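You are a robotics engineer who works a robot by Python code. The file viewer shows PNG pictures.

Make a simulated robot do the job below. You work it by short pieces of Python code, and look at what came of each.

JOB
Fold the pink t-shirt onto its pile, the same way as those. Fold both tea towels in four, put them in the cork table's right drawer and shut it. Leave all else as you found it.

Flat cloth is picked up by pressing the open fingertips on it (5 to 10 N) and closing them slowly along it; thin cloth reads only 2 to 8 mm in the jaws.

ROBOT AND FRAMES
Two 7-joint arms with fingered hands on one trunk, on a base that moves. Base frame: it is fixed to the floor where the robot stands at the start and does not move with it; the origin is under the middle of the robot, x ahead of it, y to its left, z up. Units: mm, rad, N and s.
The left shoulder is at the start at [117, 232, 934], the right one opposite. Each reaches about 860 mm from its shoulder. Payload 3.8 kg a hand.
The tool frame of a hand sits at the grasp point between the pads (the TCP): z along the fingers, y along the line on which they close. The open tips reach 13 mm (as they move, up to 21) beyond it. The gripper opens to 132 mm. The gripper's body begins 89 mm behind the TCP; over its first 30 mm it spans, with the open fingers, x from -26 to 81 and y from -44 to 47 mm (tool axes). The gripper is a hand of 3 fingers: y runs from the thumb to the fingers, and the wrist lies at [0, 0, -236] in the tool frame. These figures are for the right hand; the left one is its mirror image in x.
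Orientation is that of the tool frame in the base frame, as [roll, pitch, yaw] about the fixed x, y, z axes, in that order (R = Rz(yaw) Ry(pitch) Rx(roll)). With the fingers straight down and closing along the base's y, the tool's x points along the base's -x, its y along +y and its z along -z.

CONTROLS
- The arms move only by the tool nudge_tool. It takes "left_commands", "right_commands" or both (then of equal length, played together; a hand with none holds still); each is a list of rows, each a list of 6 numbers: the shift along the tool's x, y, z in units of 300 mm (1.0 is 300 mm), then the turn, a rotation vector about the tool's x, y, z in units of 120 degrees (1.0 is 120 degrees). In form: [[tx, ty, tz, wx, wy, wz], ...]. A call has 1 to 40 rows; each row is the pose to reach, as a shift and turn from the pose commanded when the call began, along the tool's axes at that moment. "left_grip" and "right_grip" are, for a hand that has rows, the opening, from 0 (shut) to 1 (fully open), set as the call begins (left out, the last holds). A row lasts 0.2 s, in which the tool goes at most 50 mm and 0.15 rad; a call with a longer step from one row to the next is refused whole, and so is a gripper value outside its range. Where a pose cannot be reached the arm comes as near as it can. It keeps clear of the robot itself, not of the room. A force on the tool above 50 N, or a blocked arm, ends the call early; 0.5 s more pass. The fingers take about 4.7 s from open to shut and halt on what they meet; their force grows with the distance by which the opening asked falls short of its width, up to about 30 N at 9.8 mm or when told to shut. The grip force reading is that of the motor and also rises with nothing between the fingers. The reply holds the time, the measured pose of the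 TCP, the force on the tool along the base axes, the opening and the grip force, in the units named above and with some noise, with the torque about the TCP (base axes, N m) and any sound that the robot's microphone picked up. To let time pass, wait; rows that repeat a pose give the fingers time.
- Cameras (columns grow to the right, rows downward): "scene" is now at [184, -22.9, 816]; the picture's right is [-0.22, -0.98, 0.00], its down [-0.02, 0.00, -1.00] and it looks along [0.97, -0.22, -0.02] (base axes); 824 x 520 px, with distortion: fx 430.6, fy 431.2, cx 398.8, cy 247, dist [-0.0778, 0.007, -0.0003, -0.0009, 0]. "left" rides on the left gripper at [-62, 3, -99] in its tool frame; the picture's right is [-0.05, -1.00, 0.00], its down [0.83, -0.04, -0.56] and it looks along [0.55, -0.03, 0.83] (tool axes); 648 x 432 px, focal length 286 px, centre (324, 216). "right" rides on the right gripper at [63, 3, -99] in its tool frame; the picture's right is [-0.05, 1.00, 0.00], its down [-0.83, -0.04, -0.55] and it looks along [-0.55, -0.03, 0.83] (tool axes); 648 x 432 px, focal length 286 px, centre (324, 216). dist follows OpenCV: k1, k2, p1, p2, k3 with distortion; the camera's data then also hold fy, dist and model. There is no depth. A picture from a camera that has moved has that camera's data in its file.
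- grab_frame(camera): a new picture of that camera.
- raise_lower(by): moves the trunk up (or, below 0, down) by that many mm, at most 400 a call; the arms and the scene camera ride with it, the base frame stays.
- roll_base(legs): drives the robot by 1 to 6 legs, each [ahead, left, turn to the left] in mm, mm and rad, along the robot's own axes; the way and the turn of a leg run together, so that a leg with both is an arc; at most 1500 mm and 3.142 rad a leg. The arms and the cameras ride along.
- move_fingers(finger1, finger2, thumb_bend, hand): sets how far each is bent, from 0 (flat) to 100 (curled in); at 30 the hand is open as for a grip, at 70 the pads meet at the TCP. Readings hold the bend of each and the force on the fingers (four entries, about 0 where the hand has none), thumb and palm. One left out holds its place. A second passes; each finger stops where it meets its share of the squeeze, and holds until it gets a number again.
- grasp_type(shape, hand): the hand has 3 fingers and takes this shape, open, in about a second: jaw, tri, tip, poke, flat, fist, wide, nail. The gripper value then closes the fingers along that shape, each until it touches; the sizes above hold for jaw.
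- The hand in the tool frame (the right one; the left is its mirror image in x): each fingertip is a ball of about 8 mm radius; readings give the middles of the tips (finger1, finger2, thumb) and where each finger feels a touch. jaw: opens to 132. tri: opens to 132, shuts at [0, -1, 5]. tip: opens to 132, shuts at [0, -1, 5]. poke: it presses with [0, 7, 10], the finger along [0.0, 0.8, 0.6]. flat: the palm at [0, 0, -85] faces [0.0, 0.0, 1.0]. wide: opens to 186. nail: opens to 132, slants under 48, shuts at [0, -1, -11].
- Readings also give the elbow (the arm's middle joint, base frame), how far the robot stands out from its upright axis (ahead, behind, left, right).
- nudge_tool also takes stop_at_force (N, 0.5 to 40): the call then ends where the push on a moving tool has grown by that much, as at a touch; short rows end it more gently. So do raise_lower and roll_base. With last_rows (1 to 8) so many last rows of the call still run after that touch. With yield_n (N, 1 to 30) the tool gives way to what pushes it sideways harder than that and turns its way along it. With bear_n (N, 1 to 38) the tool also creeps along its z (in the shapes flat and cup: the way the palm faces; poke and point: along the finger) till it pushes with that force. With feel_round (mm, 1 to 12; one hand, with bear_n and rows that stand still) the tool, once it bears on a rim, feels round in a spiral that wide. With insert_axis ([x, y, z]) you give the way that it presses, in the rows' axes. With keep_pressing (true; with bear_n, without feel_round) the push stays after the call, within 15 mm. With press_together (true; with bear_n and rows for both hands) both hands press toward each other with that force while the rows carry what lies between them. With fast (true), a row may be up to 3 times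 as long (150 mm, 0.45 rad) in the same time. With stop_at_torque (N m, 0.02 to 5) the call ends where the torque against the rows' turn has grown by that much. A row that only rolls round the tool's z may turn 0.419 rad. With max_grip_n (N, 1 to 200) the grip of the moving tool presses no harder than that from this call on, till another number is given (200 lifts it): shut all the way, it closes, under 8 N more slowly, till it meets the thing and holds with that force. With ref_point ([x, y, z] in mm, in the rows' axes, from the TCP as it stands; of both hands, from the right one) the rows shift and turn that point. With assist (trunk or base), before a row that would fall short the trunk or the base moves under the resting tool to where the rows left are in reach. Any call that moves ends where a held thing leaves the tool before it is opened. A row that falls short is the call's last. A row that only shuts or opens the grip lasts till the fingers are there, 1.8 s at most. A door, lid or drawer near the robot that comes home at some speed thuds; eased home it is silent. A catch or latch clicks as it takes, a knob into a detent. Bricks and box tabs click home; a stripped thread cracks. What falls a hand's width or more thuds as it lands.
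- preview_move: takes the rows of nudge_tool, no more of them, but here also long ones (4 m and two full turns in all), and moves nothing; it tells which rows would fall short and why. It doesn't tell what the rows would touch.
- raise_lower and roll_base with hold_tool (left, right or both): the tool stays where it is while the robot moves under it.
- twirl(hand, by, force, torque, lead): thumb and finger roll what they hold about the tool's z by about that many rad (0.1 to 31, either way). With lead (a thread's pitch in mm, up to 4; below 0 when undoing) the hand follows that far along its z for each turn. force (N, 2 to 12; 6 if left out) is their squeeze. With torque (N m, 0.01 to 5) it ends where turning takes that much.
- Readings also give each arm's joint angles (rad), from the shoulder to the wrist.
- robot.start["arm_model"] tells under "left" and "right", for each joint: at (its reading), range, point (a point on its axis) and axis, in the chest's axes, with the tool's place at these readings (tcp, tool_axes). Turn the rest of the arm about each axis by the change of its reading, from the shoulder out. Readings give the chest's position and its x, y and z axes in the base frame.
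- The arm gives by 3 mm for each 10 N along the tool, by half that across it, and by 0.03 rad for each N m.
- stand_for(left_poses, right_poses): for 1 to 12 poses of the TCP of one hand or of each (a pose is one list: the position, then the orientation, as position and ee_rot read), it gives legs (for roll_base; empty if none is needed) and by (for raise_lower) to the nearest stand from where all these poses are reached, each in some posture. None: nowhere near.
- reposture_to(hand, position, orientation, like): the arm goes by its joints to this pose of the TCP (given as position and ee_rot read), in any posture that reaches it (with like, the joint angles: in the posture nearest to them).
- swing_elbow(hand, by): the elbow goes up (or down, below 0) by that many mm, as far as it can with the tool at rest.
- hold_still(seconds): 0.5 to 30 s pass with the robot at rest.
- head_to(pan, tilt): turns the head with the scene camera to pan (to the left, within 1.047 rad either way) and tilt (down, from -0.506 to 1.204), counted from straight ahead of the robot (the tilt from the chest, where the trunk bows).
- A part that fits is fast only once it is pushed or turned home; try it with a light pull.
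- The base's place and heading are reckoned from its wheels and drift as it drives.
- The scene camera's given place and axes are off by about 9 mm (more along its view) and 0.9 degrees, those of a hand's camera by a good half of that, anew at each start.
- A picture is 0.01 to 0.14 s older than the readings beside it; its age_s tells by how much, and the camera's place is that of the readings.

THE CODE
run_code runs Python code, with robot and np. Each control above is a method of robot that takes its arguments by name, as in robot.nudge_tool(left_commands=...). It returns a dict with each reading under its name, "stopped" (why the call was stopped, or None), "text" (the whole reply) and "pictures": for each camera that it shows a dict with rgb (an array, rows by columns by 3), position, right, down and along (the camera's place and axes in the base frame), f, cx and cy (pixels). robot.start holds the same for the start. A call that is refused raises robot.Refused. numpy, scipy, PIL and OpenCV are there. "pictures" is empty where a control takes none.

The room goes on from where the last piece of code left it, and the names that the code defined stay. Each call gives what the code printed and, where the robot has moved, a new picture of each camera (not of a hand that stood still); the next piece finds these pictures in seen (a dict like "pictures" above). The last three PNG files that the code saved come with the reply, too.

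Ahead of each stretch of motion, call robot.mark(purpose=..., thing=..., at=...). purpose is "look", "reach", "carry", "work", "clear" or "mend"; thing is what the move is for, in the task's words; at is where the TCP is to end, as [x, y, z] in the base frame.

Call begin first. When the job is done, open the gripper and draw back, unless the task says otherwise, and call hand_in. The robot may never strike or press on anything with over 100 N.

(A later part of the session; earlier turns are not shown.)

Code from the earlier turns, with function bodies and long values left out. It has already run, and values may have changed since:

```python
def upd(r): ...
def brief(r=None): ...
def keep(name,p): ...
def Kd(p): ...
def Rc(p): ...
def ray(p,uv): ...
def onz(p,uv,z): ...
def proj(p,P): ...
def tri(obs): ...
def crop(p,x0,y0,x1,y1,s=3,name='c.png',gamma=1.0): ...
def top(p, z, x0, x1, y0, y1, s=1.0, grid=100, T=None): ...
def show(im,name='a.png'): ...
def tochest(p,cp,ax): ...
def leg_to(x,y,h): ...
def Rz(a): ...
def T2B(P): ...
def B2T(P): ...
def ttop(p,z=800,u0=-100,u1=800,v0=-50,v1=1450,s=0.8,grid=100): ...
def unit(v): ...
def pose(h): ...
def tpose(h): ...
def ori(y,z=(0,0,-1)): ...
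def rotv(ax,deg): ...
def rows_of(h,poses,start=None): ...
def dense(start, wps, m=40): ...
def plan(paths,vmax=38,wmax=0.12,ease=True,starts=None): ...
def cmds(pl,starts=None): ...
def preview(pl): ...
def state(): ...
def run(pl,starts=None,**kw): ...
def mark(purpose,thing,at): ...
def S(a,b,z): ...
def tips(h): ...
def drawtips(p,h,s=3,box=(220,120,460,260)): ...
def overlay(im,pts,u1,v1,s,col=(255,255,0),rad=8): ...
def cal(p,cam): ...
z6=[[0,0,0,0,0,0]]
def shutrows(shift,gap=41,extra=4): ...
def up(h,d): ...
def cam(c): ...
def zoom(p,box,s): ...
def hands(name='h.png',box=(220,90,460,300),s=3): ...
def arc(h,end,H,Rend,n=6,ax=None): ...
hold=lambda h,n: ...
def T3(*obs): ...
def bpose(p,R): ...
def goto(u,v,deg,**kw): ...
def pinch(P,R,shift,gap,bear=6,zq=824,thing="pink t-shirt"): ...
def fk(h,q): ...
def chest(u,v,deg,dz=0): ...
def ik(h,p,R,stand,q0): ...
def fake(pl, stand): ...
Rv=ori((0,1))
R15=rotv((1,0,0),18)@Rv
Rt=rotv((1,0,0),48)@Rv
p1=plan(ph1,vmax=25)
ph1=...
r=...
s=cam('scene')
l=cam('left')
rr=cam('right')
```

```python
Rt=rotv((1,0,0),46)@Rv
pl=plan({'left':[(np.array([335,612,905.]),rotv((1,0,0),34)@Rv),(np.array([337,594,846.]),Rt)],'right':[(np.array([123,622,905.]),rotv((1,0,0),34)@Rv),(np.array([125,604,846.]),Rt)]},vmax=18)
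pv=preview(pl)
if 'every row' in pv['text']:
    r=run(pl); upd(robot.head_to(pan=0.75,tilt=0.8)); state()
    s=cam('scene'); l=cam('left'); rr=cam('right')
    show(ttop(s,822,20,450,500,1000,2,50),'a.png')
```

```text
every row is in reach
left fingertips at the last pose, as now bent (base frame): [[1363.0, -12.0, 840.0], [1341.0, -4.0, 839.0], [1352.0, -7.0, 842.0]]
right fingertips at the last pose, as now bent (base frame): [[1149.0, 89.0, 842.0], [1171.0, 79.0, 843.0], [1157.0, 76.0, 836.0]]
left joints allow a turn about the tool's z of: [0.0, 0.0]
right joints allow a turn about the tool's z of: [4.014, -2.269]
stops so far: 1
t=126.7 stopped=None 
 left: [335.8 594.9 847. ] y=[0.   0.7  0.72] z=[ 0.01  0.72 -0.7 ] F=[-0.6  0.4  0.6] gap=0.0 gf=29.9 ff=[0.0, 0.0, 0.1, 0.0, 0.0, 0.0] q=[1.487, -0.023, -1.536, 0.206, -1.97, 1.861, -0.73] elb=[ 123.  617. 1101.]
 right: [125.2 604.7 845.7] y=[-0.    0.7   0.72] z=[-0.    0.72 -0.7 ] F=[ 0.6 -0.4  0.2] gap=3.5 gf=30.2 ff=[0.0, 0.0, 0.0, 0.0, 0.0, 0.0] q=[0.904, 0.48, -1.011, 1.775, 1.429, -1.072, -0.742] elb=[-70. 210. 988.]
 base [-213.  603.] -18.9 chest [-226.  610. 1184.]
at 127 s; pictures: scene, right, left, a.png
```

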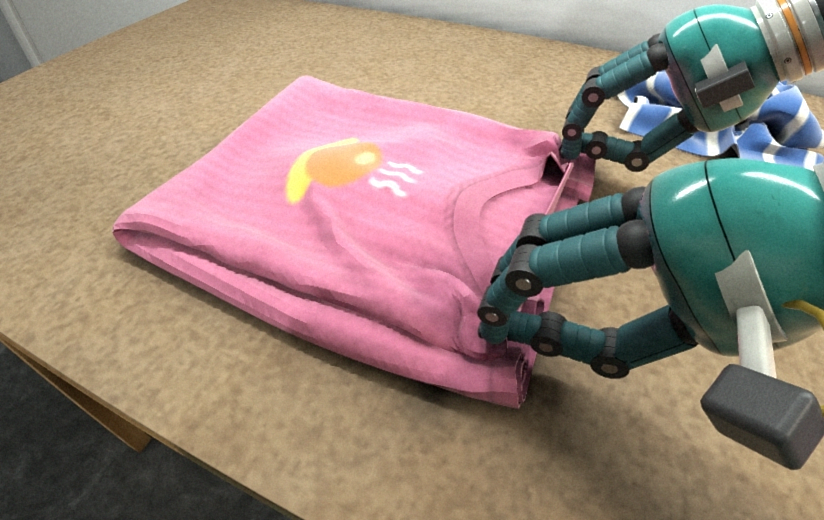

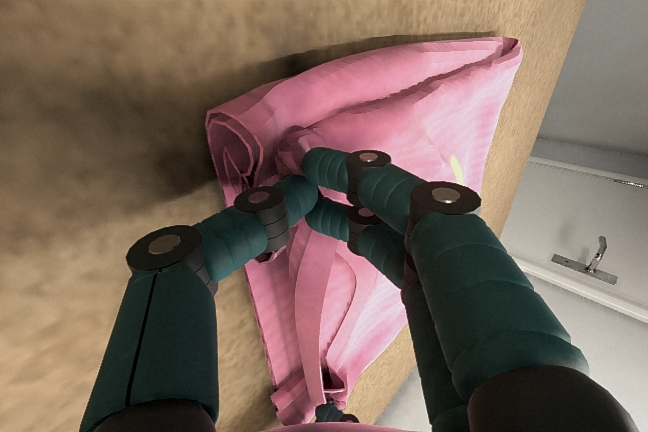

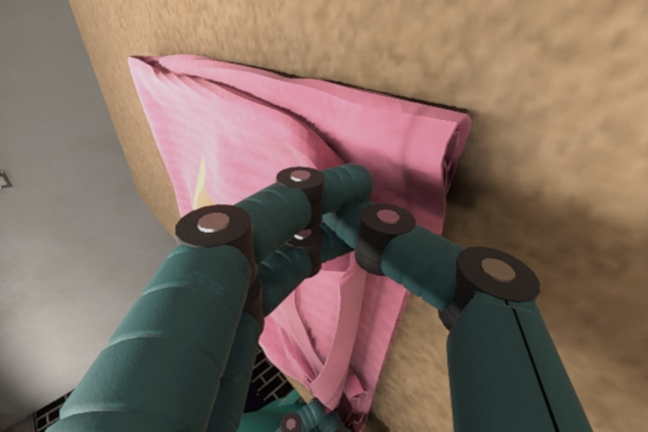

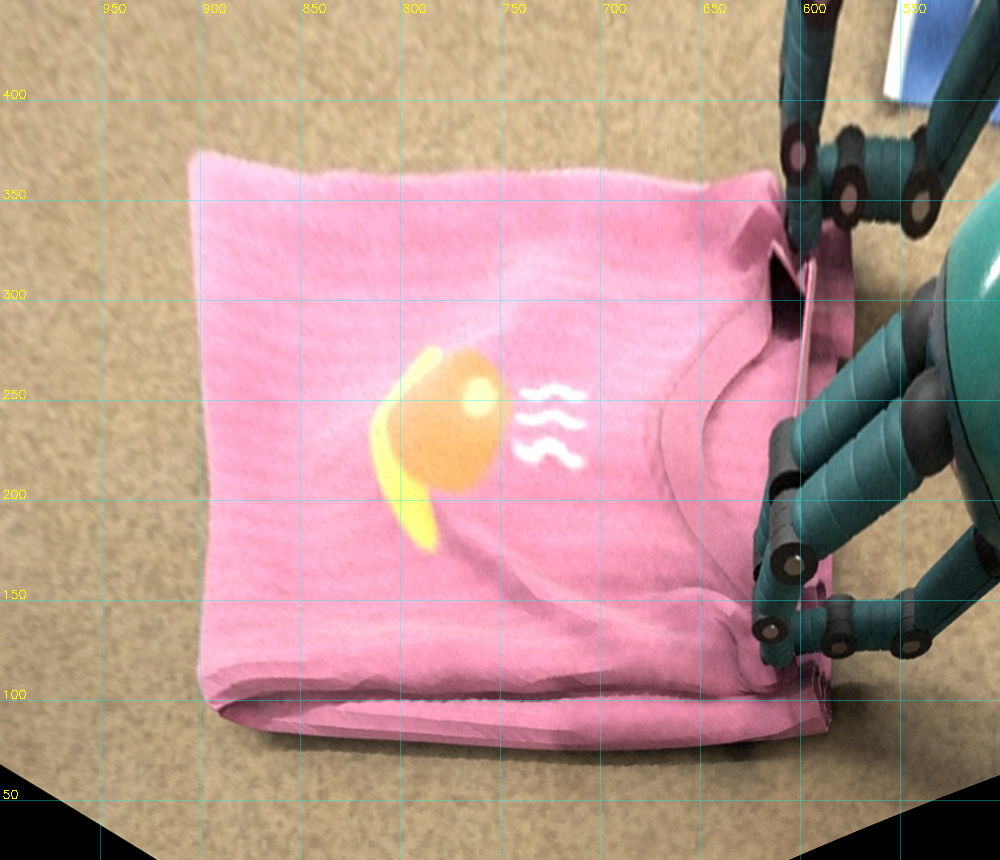

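```python
Rt=rotv((1,0,0),34)@Rv
pl=plan({'left':[(np.array([337,581,843.]),Rt)],'right':[(np.array([124,591,846.]),Rt)]},vmax=8,wmax=0.07)
pv=preview(pl)
r=run(pl)
mark("clear","pink t-shirt",[337,570,900])
pl=plan({'left':[(np.array([337,572,852.]),rotv((1,0,0),28)@Rv),(np.array([338,560,880.]),rotv((1,0,0),12)@Rv),(np.array([340,585,905.]),Rv)],
         'right':[(np.array([124,582,854.]),rotv((1,0,0),28)@Rv),(np.array([124,570,882.]),rotv((1,0,0),12)@Rv),(np.array([122,592,905.]),Rv)]},vmax=14,wmax=0.08)
pl={h:hold(h,4)+v for h,v in pl.items()}
pv=preview(pl)
if 'every row' in pv['text']:
    r=run(pl,left_grip=0.45,right_grip=0.45); state()
    s=cam('scene'); l=cam('left'); rr=cam('right')
    show(ttop(s,822,20,450,500,1000,2,50),'a.png')
    a=overlay(ttop(l,815,50,410,480,700,2.5,20),np.r_[B2T(tips('left')),B2T(tips('right'))],410,700,2.5)
    b=overlay(ttop(rr,815,50,410,480,700,2.5,20),np.r_[B2T(tips('left')),B2T(tips('right'))],410,700,2.5)
    show(np.hstack([a,b]),'b.png')
```

```text
every row is in reach
left fingertips at the last pose, as now bent (base frame): [[1359.0, -26.0, 837.0], [1336.0, -19.0, 836.0], [1348.0, -21.0, 839.0]]
right fingertips at the last pose, as now bent (base frame): [[1143.0, 76.0, 842.0], [1165.0, 65.0, 843.0], [1150.0, 62.0, 838.0]]
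left joints allow a turn about the tool's z of: [2.443, -3.491]
right joints allow a turn about the tool's z of: [4.014, -2.443]
stops so far: 1
every row is in reach
left fingertips at the last pose, as now bent (base frame): [[1362.0, -24.0, 904.0], [1339.0, -16.0, 904.0], [1351.0, -18.0, 905.0]]
right fingertips at the last pose, as now bent (base frame): [[1140.0, 75.0, 901.0], [1162.0, 65.0, 903.0], [1148.0, 60.0, 903.0]]
left joints allow a turn about the tool's z of: [2.618, -3.316]
right joints allow a turn about the tool's z of: [3.316, -2.793]
stops so far: 1
t=136.0 stopped=None 
 left: [339.8 585.8 904.6] y=[-0.  1. -0.] z=[-0. -0. -1.] F=[-0.3  0.2  0.1] gap=59.1 gf=0.1 ff=[0.1, 0.0, 0.0, 0.1, 0.0, 0.1] q=[1.431, 0.808, -1.258, 1.412, -1.632, 1.484, -0.346] elb=[ 211.  854. 1169.]
 right: [122.2 591.7 904.1] y=[-0.  1.  0.] z=[-0.  0. -1.] F=[ 0.  -0.3  0.1] gap=59.6 gf=0.2 ff=[0.1, 0.0, 0.0, 0.0, 0.1, 0.0] q=[1.435, 0.237, -1.199, 1.73, 1.319, -1.686, -0.178] elb=[  42.  304. 1113.]
 base [-213.  603.] -18.9 chest [-226.  610. 1184.]
at 136 s; pictures: scene, right, left, a.png, b.png
```

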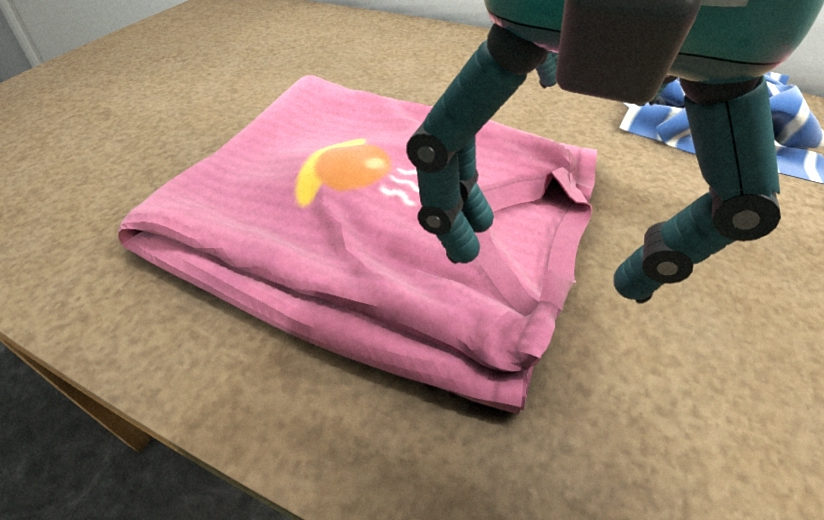

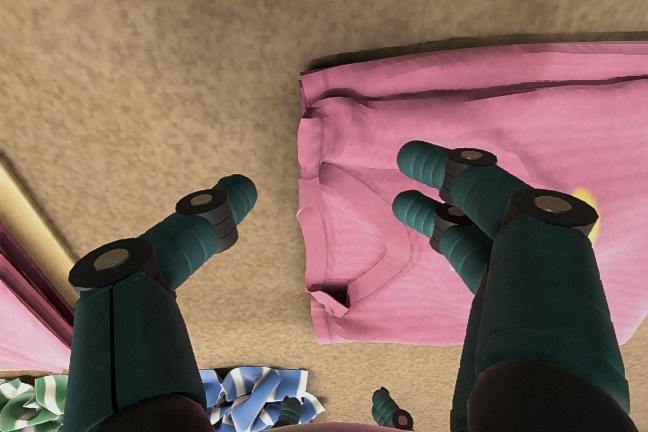

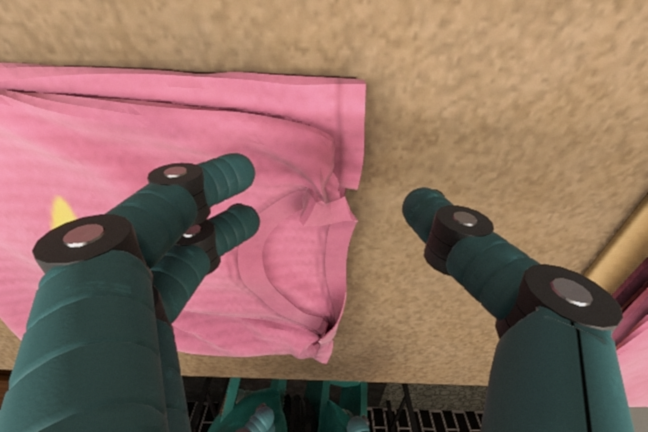

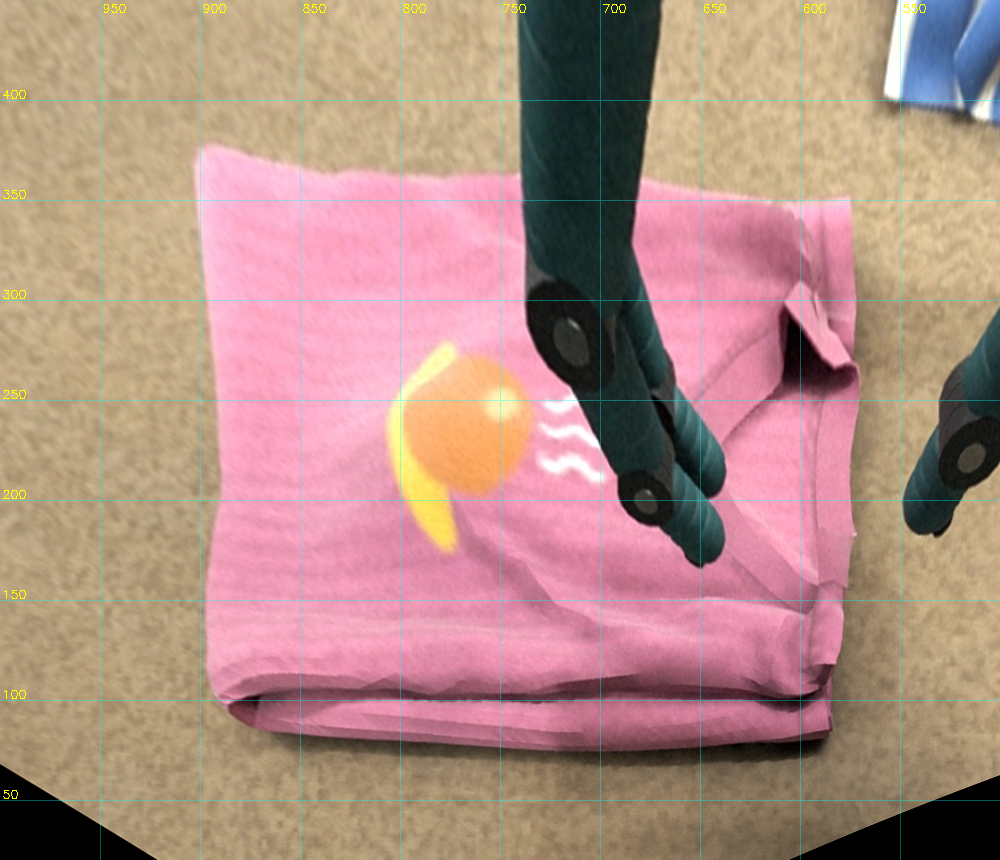

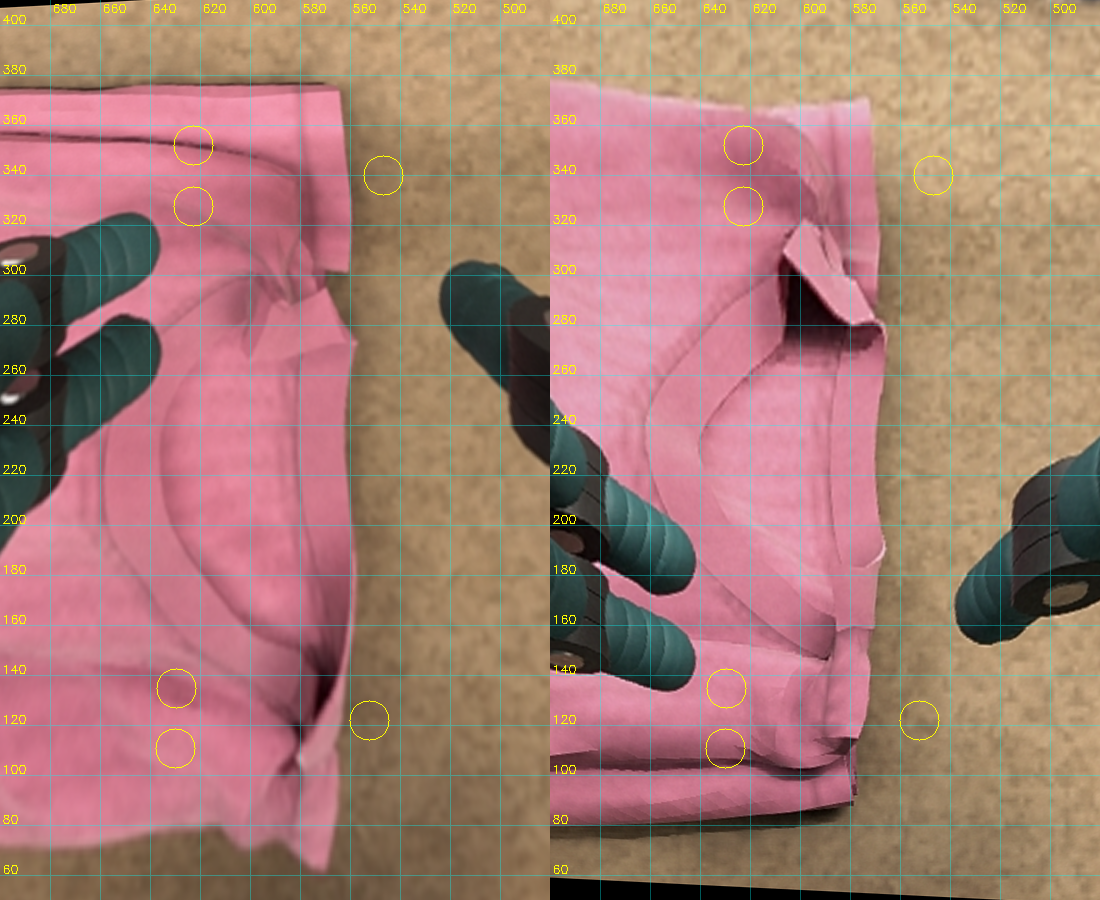

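```python
mark("reach","pink t-shirt",[336,583,820])
R6=rotv((1,0,0),6)@Rv
pl=plan({'left':[(np.array([335,581,850.]),R6),(np.array([335,581,828.]),R6)],'right':[(np.array([117,593,850.]),R6),(np.array([117,593,828.]),R6)]},vmax=20)
run(pl,left_grip=0.39,right_grip=0.39)
upd(robot.nudge_tool(left_commands=z6*7,right_commands=z6*7,bear_n=7)); state(); hands('a.png')
def shutrows2(h,d,gap,extra=3):
    n=int(np.ceil(gap/28/0.2)); p,R=tpose(h); t=R.T@np.array(d,float)
    return [list(t*min(1,(i+1)/n)/300)+[0,0,0] for i in range(n+extra)]
r=upd(robot.nudge_tool(left_commands=shutrows2('left',(0,18,-2),52),right_commands=shutrows2('right',(0,18,-2),52),left_grip=0,right_grip=0,bear_n=7)); state()
print(r['left_fingertips'],r['right_fingertips']); hands('b.png')
```

```text
left joints allow a turn about the tool's z of: [2.618, -3.316]
right joints allow a turn about the tool's z of: [3.491, -2.793]
stops so far: 1
t=139.3 stopped=None 
 left: [335.2 580.9 822. ] y=[0.   0.99 0.1 ] z=[ 0.01  0.1  -0.99] F=[0.9 0.1 7.4] gap=50.8 gf=0.0 ff=[0.1, 0.1, 0.1, 0.1, 2.3, 0.0] q=[1.368, 0.656, -1.36, 1.264, -1.737, 1.433, -0.346] elb=[ 208.  817. 1129.]
 right: [116.5 594.3 819.6] y=[-0.    0.99  0.11] z=[-0.    0.11 -0.99] F=[-0.3 -0.   4.3] gap=51.3 gf=0.0 ff=[0.1, 0.0, 0.1, 0.0, 0.0, 0.0] q=[1.264, 0.26, -1.293, 1.705, 1.176, -1.496, -0.253] elb=[  18.  288. 1059.]
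 base [-213.  603.] -18.9 chest [-227.  610. 1184.]
t=142.4 stopped=None 
 left: [334.5 599.1 823.6] y=[0.   0.99 0.11] z=[ 0.01  0.11 -0.99] F=[-0.   0.9  5.1] gap=4.1 gf=30.1 ff=[0.0, 0.1, 0.0, 0.0, 0.0, 0.1] q=[1.356, 0.712, -1.36, 1.323, -1.737, 1.433, -0.342] elb=[ 207.  834. 1132.]
 right: [117.  611.5 820.5] y=[-0.    0.99  0.1 ] z=[ 0.    0.1  -0.99] F=[ 0.1 -0.8  6.8] gap=4.8 gf=30.2 ff=[0.0, 0.1, 0.0, 0.0, 0.0, 0.0] q=[1.274, 0.211, -1.297, 1.676, 1.164, -1.499, -0.236] elb=[  22.  304. 1058.]
 base [-213.  603.] -18.9 chest [-227.  610. 1184.]
[[-11.4, 13.8, 4.0], [11.8, 13.3, 5.1], [-0.3, -3.4, 2.4]] [[12.3, 13.3, 3.5], [-12.1, 14.0, 3.9], [0.4, -5.8, 4.5]]
at 143 s; pictures: scene, right, left, a.png, b.png
```

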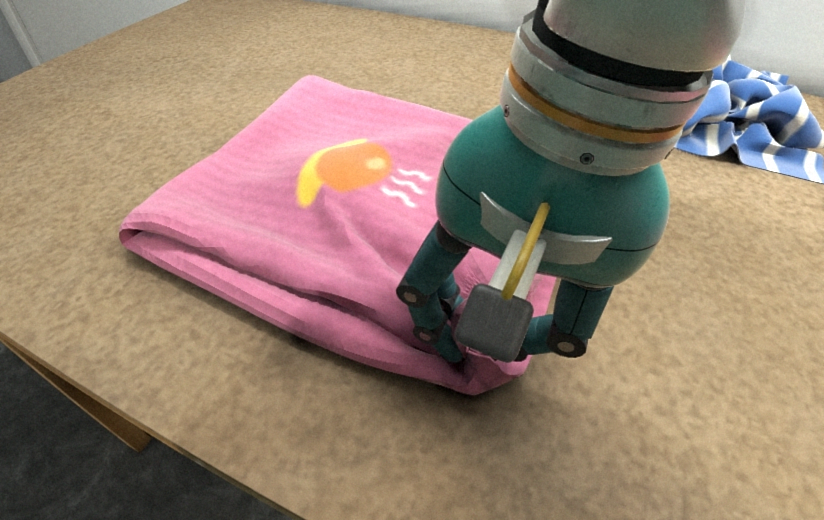

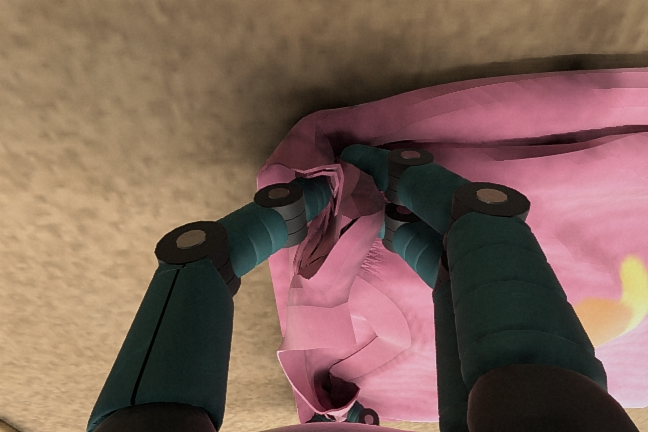

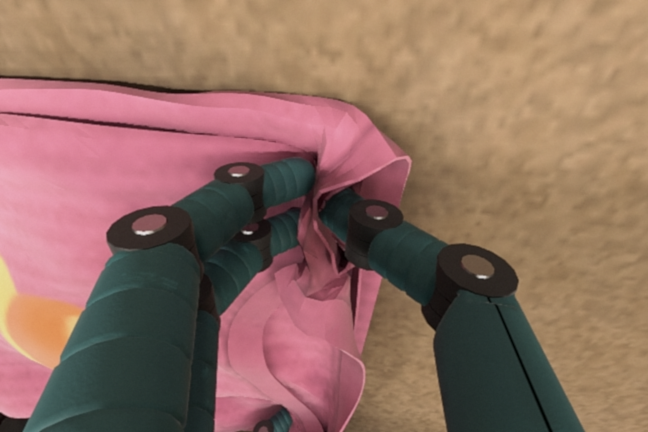

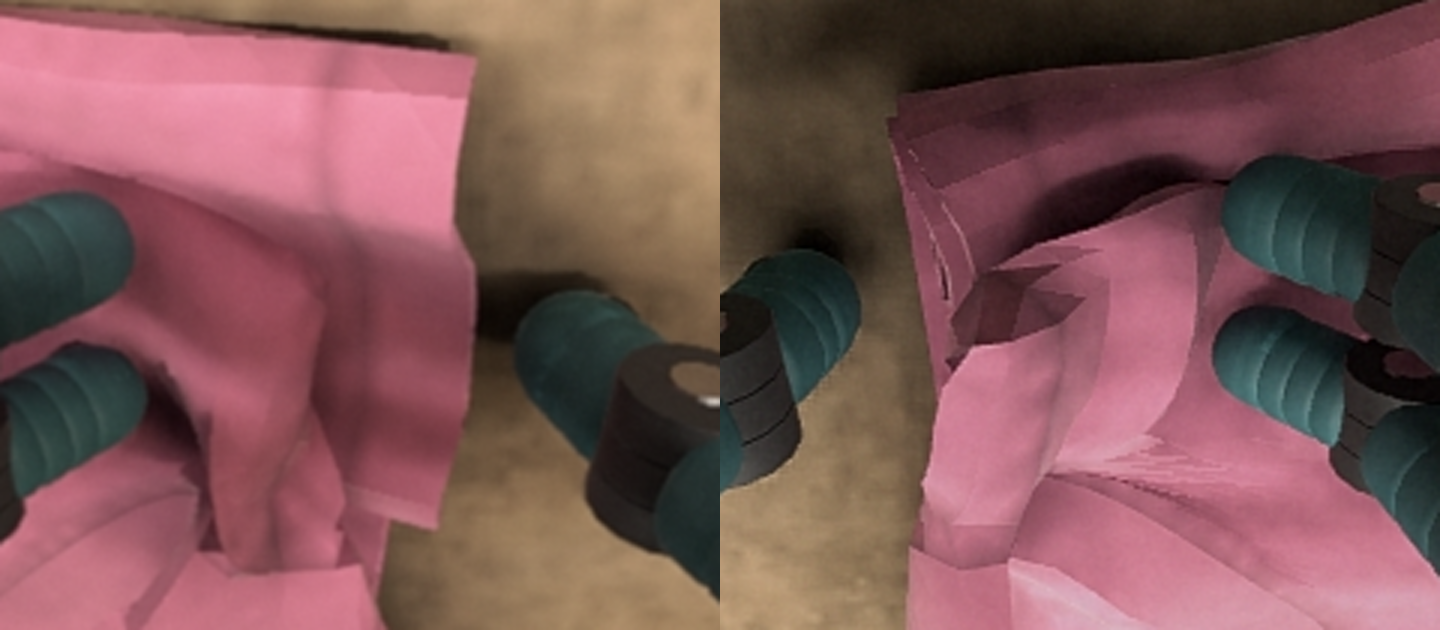

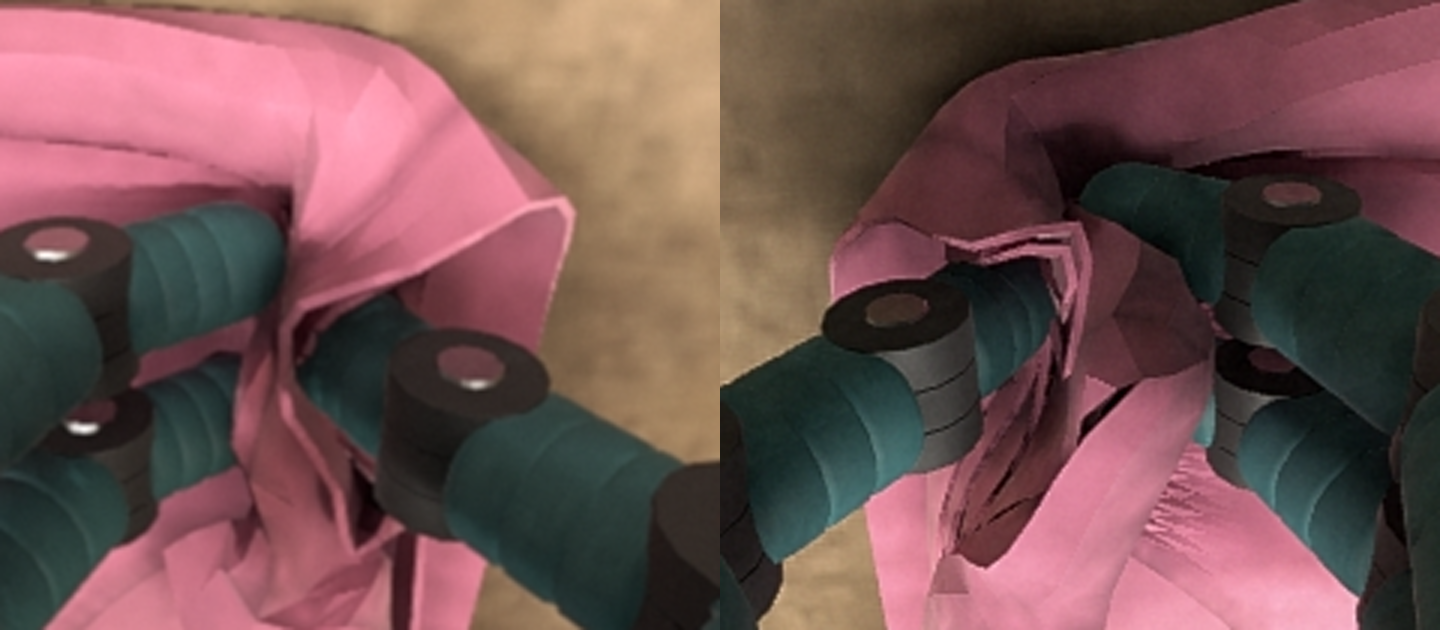

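```python
mark("carry","pink t-shirt",[339,292,865])
off=(tpose('left')[0]-tpose('right')[0])/2; off[2]=0
def pair(c,th,R0=None,tilt=0):
    Q=Rz(np.radians(th)); R=Q@(R6 if R0 is None else R0)
    if tilt: R=rotv(Q@np.array([1,0,0]),tilt)@R
    return (np.array(c,float)+Q@off,R),(np.array(c,float)-Q@off,R)
def pairpath(L):
    W=[pair(*x) for x in L]; return {'left':[w[0] for w in W],'right':[w[1] for w in W]}
L=[((230,612,870),3),((234,615,930),9),((230,615,1050),28),((205,590,1170),52,None,-10),((170,520,1235),71,None,-18)]
pv=preview(plan(pairpath(L),vmax=24,wmax=0.08))
r=run(plan(pairpath(L[:2]),vmax=20,wmax=0.08)); state()
```

```text
every row is in reach
left fingertips at the last pose, as now bent (base frame): [[1247.0, 85.0, 1226.0], [1232.0, 66.0, 1226.0], [1252.0, 65.0, 1231.0]]
right fingertips at the last pose, as now bent (base frame): [[1081.0, -92.0, 1227.0], [1096.0, -73.0, 1226.0], [1103.0, -95.0, 1231.0]]
left joints allow a turn about the tool's z of: [2.793, -3.142]
right joints allow a turn about the tool's z of: [3.491, -2.618]
stops so far: 1
t=145.1 stopped=None 
 left: [343.2 625.8 927.8] y=[-0.15  0.98  0.1 ] z=[-0.02  0.1  -0.99] F=[-0.4  0.4  0. ] gap=3.9 gf=29.9 ff=[0.0, 0.0, 0.0, 0.0, 0.0, 0.0] q=[1.468, 0.864, -1.272, 1.429, -1.606, 1.593, -0.223] elb=[ 210.  868. 1186.]
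 right: [126.  604.1 928.2] y=[-0.15  0.98  0.1 ] z=[-0.02  0.1  -0.99] F=[0.3 0.3 0. ] gap=4.6 gf=30.8 ff=[0.0, 0.0, 0.0, 0.0, 0.0, 0.0] q=[1.436, 0.258, -1.131, 1.735, 1.37, -1.653, -0.354] elb=[  42.  298. 1117.]
 base [-213.  603.] -18.9 chest [-226.  610. 1184.]
at 145 s; pictures: scene, right, left
```

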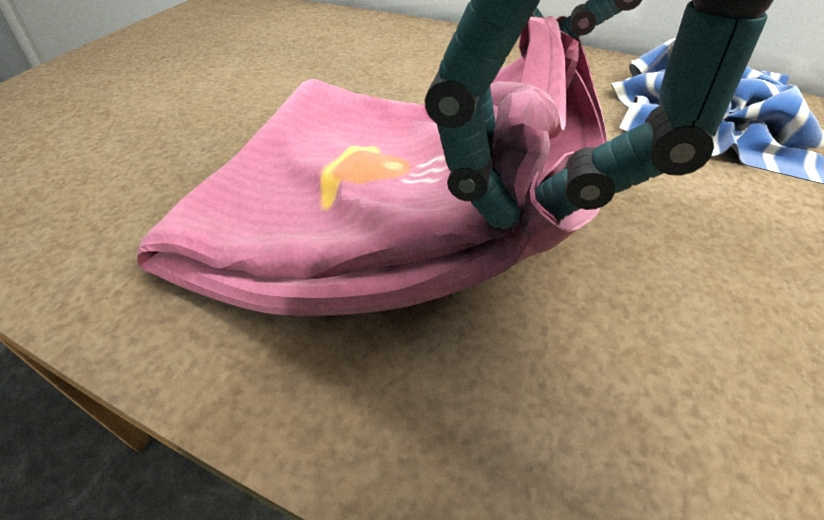

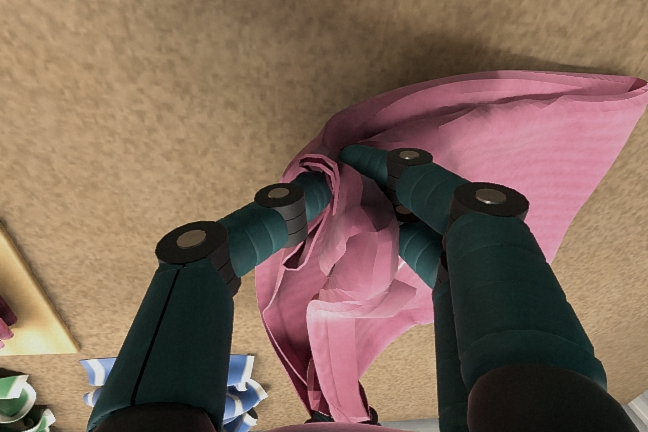

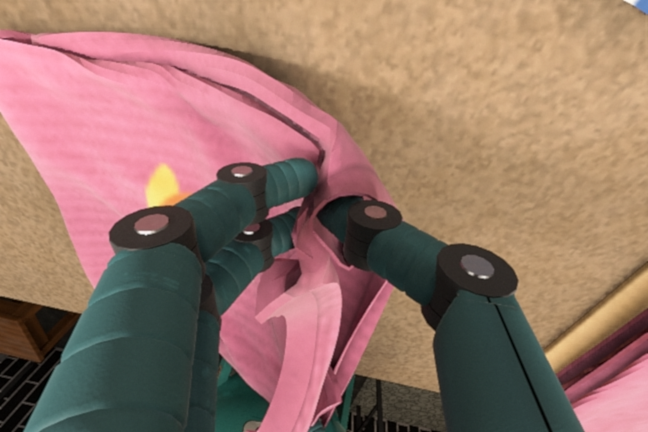

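```python
r=run(plan(pairpath(L[2:]),vmax=22,wmax=0.07))
upd(robot.head_to(pan=0.0,tilt=0.5)); state()
s=cam('scene'); show(s['rgb'],'a.png')
```

```text
left joints allow a turn about the tool's z of: [4.189, -1.92]
right joints allow a turn about the tool's z of: [5.236, -1.222]
stops so far: 1
t=152.0 stopped=None 
 left: [ 212.2  621.4 1234.8] y=[-0.93  0.32 -0.2 ] z=[ 0.19 -0.07 -0.98] F=[-0.5 -0.2 -0.4] gap=3.2 gf=30.4 ff=[0.1, 0.0, 0.0, 0.1, 0.0, 0.1] q=[2.047, 1.15, -1.11, 1.848, -1.169, 1.822, 1.237] elb=[ 158.  916. 1359.]
 right: [ 130.3  419.4 1233.9] y=[-0.93  0.32 -0.21] z=[ 0.2  -0.07 -0.98] F=[-0.2  0.3 -0.4] gap=3.7 gf=30.3 ff=[0.0, 0.0, 0.0, 0.0, 0.1, 0.0] q=[2.136, 0.92, -1.15, 1.785, 1.97, -1.784, -1.731] elb=[ -60.  188. 1378.]
 base [-213.  603.] -18.9 chest [-225.  609. 1182.]
at 152 s; pictures: scene, right, left, a.png
```

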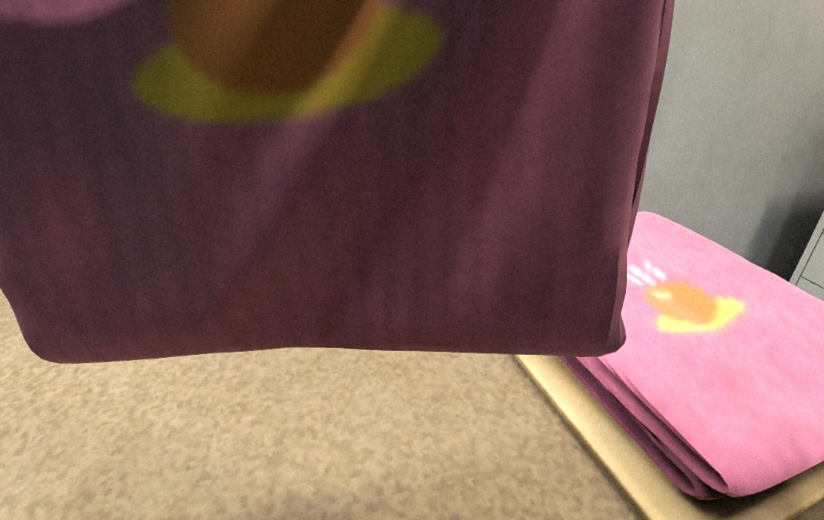

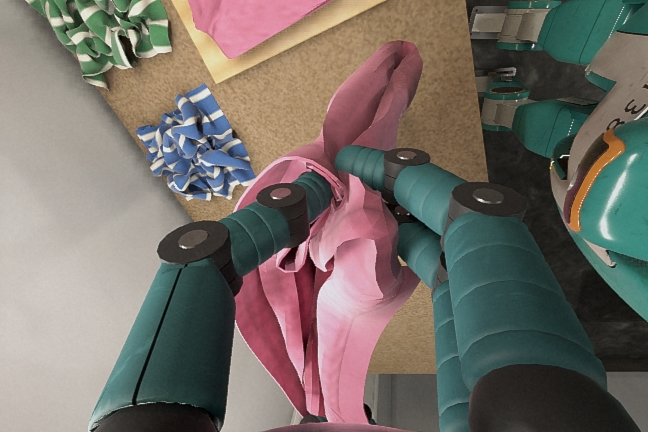

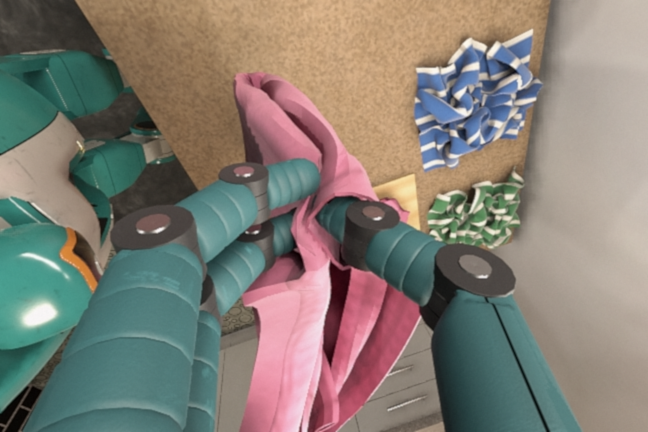

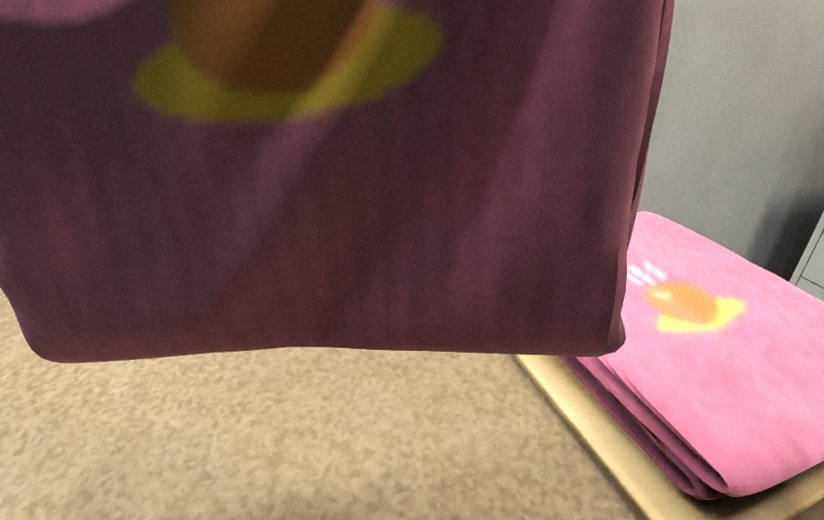

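```python
l10=keep('l10',cam('left')); r10=keep('r10',cam('right'))
print('bottom L',T3((s,(45,360)),(l10,(250,74))),'bottom R',T3((s,(620,350)),(r10,(405,42))))
r=goto(-285,190,0); print(r['stopped'])
upd(robot.head_to(pan=0.0,tilt=0.85)); state()
s=cam('scene'); l=cam('left'); rr=cam('right')
show(np.hstack([ttop(x,838,-40,460,-40,420,1.1,50) for x in (l,s,rr)]),'a.png')
```

```text
bottom L (array([180.2, 642.2, 926.3]), [5.0, 5.0]) bottom R (array([ 89.4, 397.4, 935.6]), [2.0, 2.0])
leg [-3.0600e+00 -4.2102e+02  3.3000e-01]
None
t=162.4 stopped=None 
 left: [ 109.7  342.3 1234.8] y=[-0.98 -0.02 -0.2 ] z=[ 0.2   0.   -0.98] F=[-0.4 -0.3 -0.4] gap=3.2 gf=30.1 ff=[0.1, 0.0, 0.1, 0.0, 0.1, 0.0] q=[2.047, 1.15, -1.11, 1.848, -1.169, 1.822, 1.237] elb=[ -42.  601. 1359.]
 right: [ 101.1  124.8 1234. ] y=[-0.98 -0.02 -0.21] z=[ 0.21  0.   -0.98] F=[-0.2  0.  -0.7] gap=3.2 gf=29.8 ff=[0.2, 0.1, 0.0, 0.0, 0.0, 0.0] q=[2.136, 0.92, -1.148, 1.785, 1.97, -1.784, -1.731] elb=[   2. -157. 1378.]
 base [-277.  182.] 1.1 chest [-298.  182. 1182.]
at 162 s; pictures: scene, right, left, a.png
```

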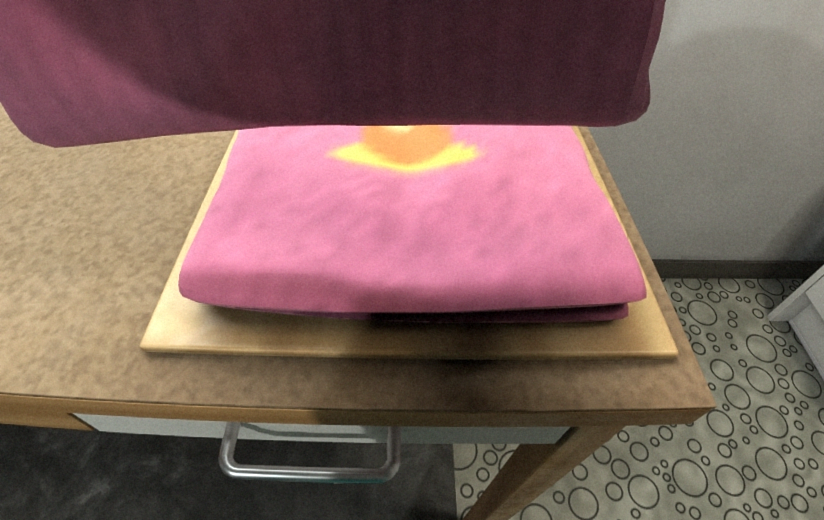

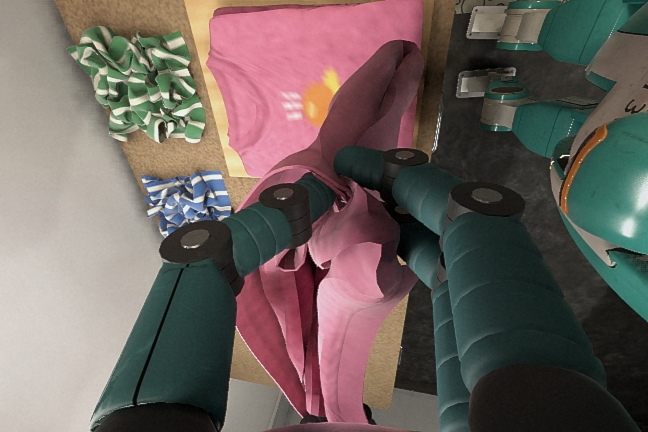

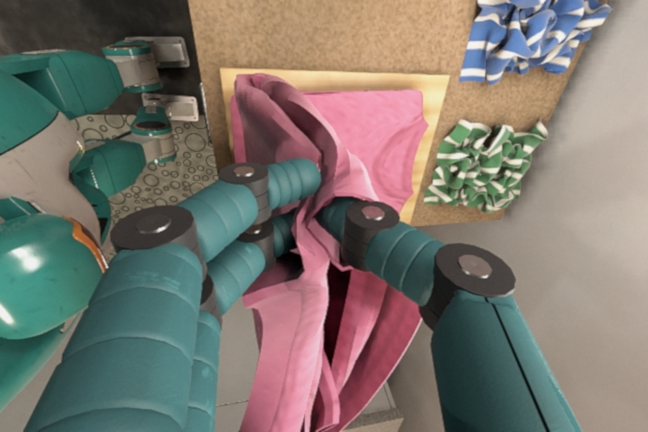

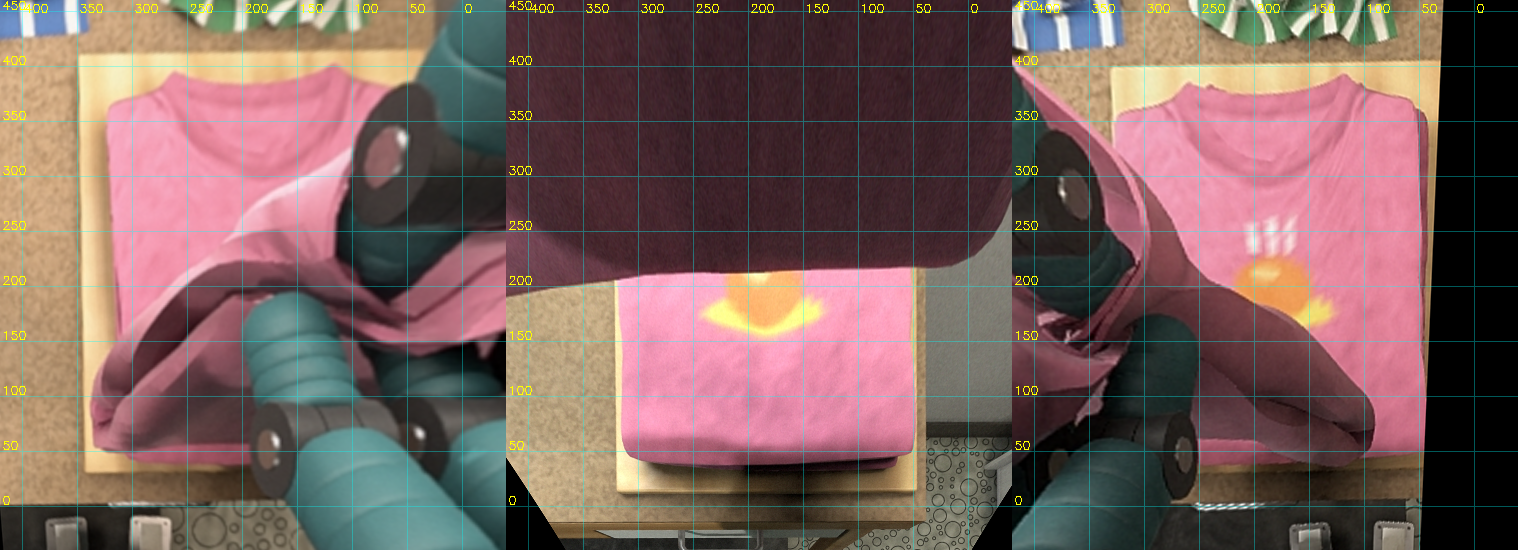

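```python
l11=keep('l11',l); r11=keep('r11',rr); s11=keep('s11',s)
print('pile corner',T3((l,(420,92)),(rr,(242,172))),T3((l,(425,122)),(rr,(232,125))), 'print',T3((s,(408,168)),(rr,(341,90))))
TH=90
pl=plan(pairpath([((66,186,1256),TH,None,-18)]),vmax=12)
pv=preview(pl); r=run(pl)
r=upd(robot.raise_lower(by=-100)); print(r['stopped']); upd(robot.head_to(pan=0,tilt=0.3)); state()
s=cam('scene'); l=cam('left'); rr=cam('right')
```

```text
pile corner (array([365.9, 319.1, 836.8]), [2.4, 2.4]) (array([423.4, 247.8, 761.6]), [9.2, 9.2]) print (array([163.5, 172.5, 829.6]), [12.1, 12.1])
every row is in reach
left fingertips at the last pose, as now bent (base frame): [[993.0, -171.0, 1250.0], [985.0, -194.0, 1250.0], [1001.0, -187.0, 1254.0]]
right fingertips at the last pose, as now bent (base frame): [[895.0, -392.0, 1250.0], [902.0, -369.0, 1250.0], [913.0, -386.0, 1254.0]]
left joints allow a turn about the tool's z of: [4.363, -1.745]
right joints allow a turn about the tool's z of: [5.061, -1.396]
stops so far: 1
None
t=168.1 stopped=None 
 left: [  71.9  294.7 1155.9] y=[-0.98 -0.   -0.21] z=[ 0.21  0.   -0.98] F=[-0.2 -0.4 -0.4] gap=3.2 gf=29.9 ff=[0.1, 0.1, 0.0, 0.0, 0.1, 0.0] q=[2.398, 1.054, -0.843, 1.99, -1.023, 2.012, 1.649] elb=[  48.  558. 1249.]
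 right: [  59.9   77.5 1155.8] y=[-0.98  0.   -0.21] z=[ 0.21 -0.   -0.98] F=[ 0.1  0.5 -0.6] gap=3.2 gf=29.9 ff=[0.0, 0.1, 0.0, 0.1, 0.1, 0.1] q=[2.409, 1.07, -0.826, 2.032, 2.166, -2.011, -1.414] elb=[  57. -185. 1252.]
 base [-277.  182.] 1.1 chest [-241.  183. 1079.]
at 168 s; pictures: scene, right, left
```

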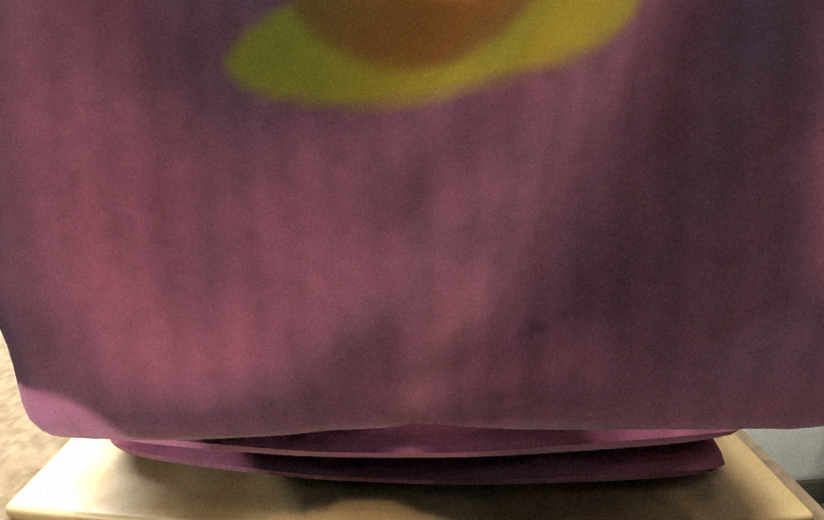

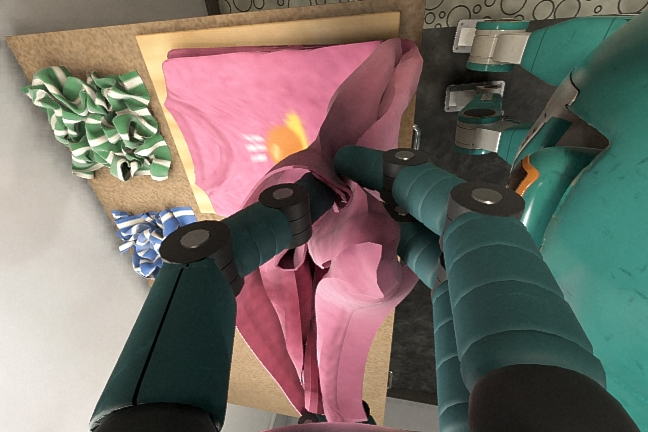

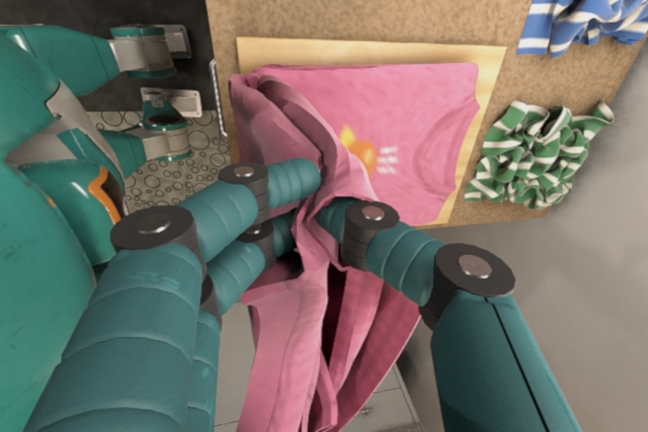

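```python
L=[((82,186,1134),TH,None,-18),((132,186,1089),TH,None,-14),((196,186,1026),TH,None,-8),((256,186,958),TH,None,-2),((304,186,900),TH,None,3),((322,186,876),TH,None,5)]
pl=plan(pairpath(L),vmax=20)
pv=preview(pl)
if 'every row' in pv['text']:
    r=run(pl); state()
    s=cam('scene'); l=cam('left'); rr=cam('right')
    show(np.hstack([ttop(x,850,-40,460,-40,420,1.1,50) for x in (l,s,rr)]),'a.png')
```

```text
every row is in reach
left fingertips at the last pose, as now bent (base frame): [[1230.0, -265.0, 875.0], [1223.0, -287.0, 875.0], [1239.0, -281.0, 874.0]]
right fingertips at the last pose, as now bent (base frame): [[1133.0, -484.0, 876.0], [1140.0, -461.0, 876.0], [1151.0, -478.0, 874.0]]
left joints allow a turn about the tool's z of: [3.665, -2.269]
right joints allow a turn about the tool's z of: [5.76, -0.524]
stops so far: 1
t=173.1 stopped=None 
 left: [328.1 293.8 877.5] y=[-0.98  0.    0.18] z=[-0.18  0.   -0.98] F=[-1.5 -0.   1.7] gap=3.2 gf=30.3 ff=[0.0, 0.0, 0.0, 0.0, 0.1, 0.0] q=[2.032, 0.635, -1.393, 0.895, -1.347, 1.702, 0.681] elb=[ 122.  457. 1111.]
 right: [315.6  78.1 877.2] y=[-0.98  0.    0.18] z=[-0.18  0.   -0.98] F=[-0.5 -0.1  0.6] gap=3.2 gf=30.1 ff=[0.1, 0.0, 0.0, 0.1, 0.1, 0.0] q=[2.014, 0.74, -1.395, 1.065, 1.813, -1.674, -2.356] elb=[ 128. -110. 1114.]
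 base [-277.  182.] 1.1 chest [-242.  183. 1081.]
at 174 s; pictures: scene, right, left, a.png
```

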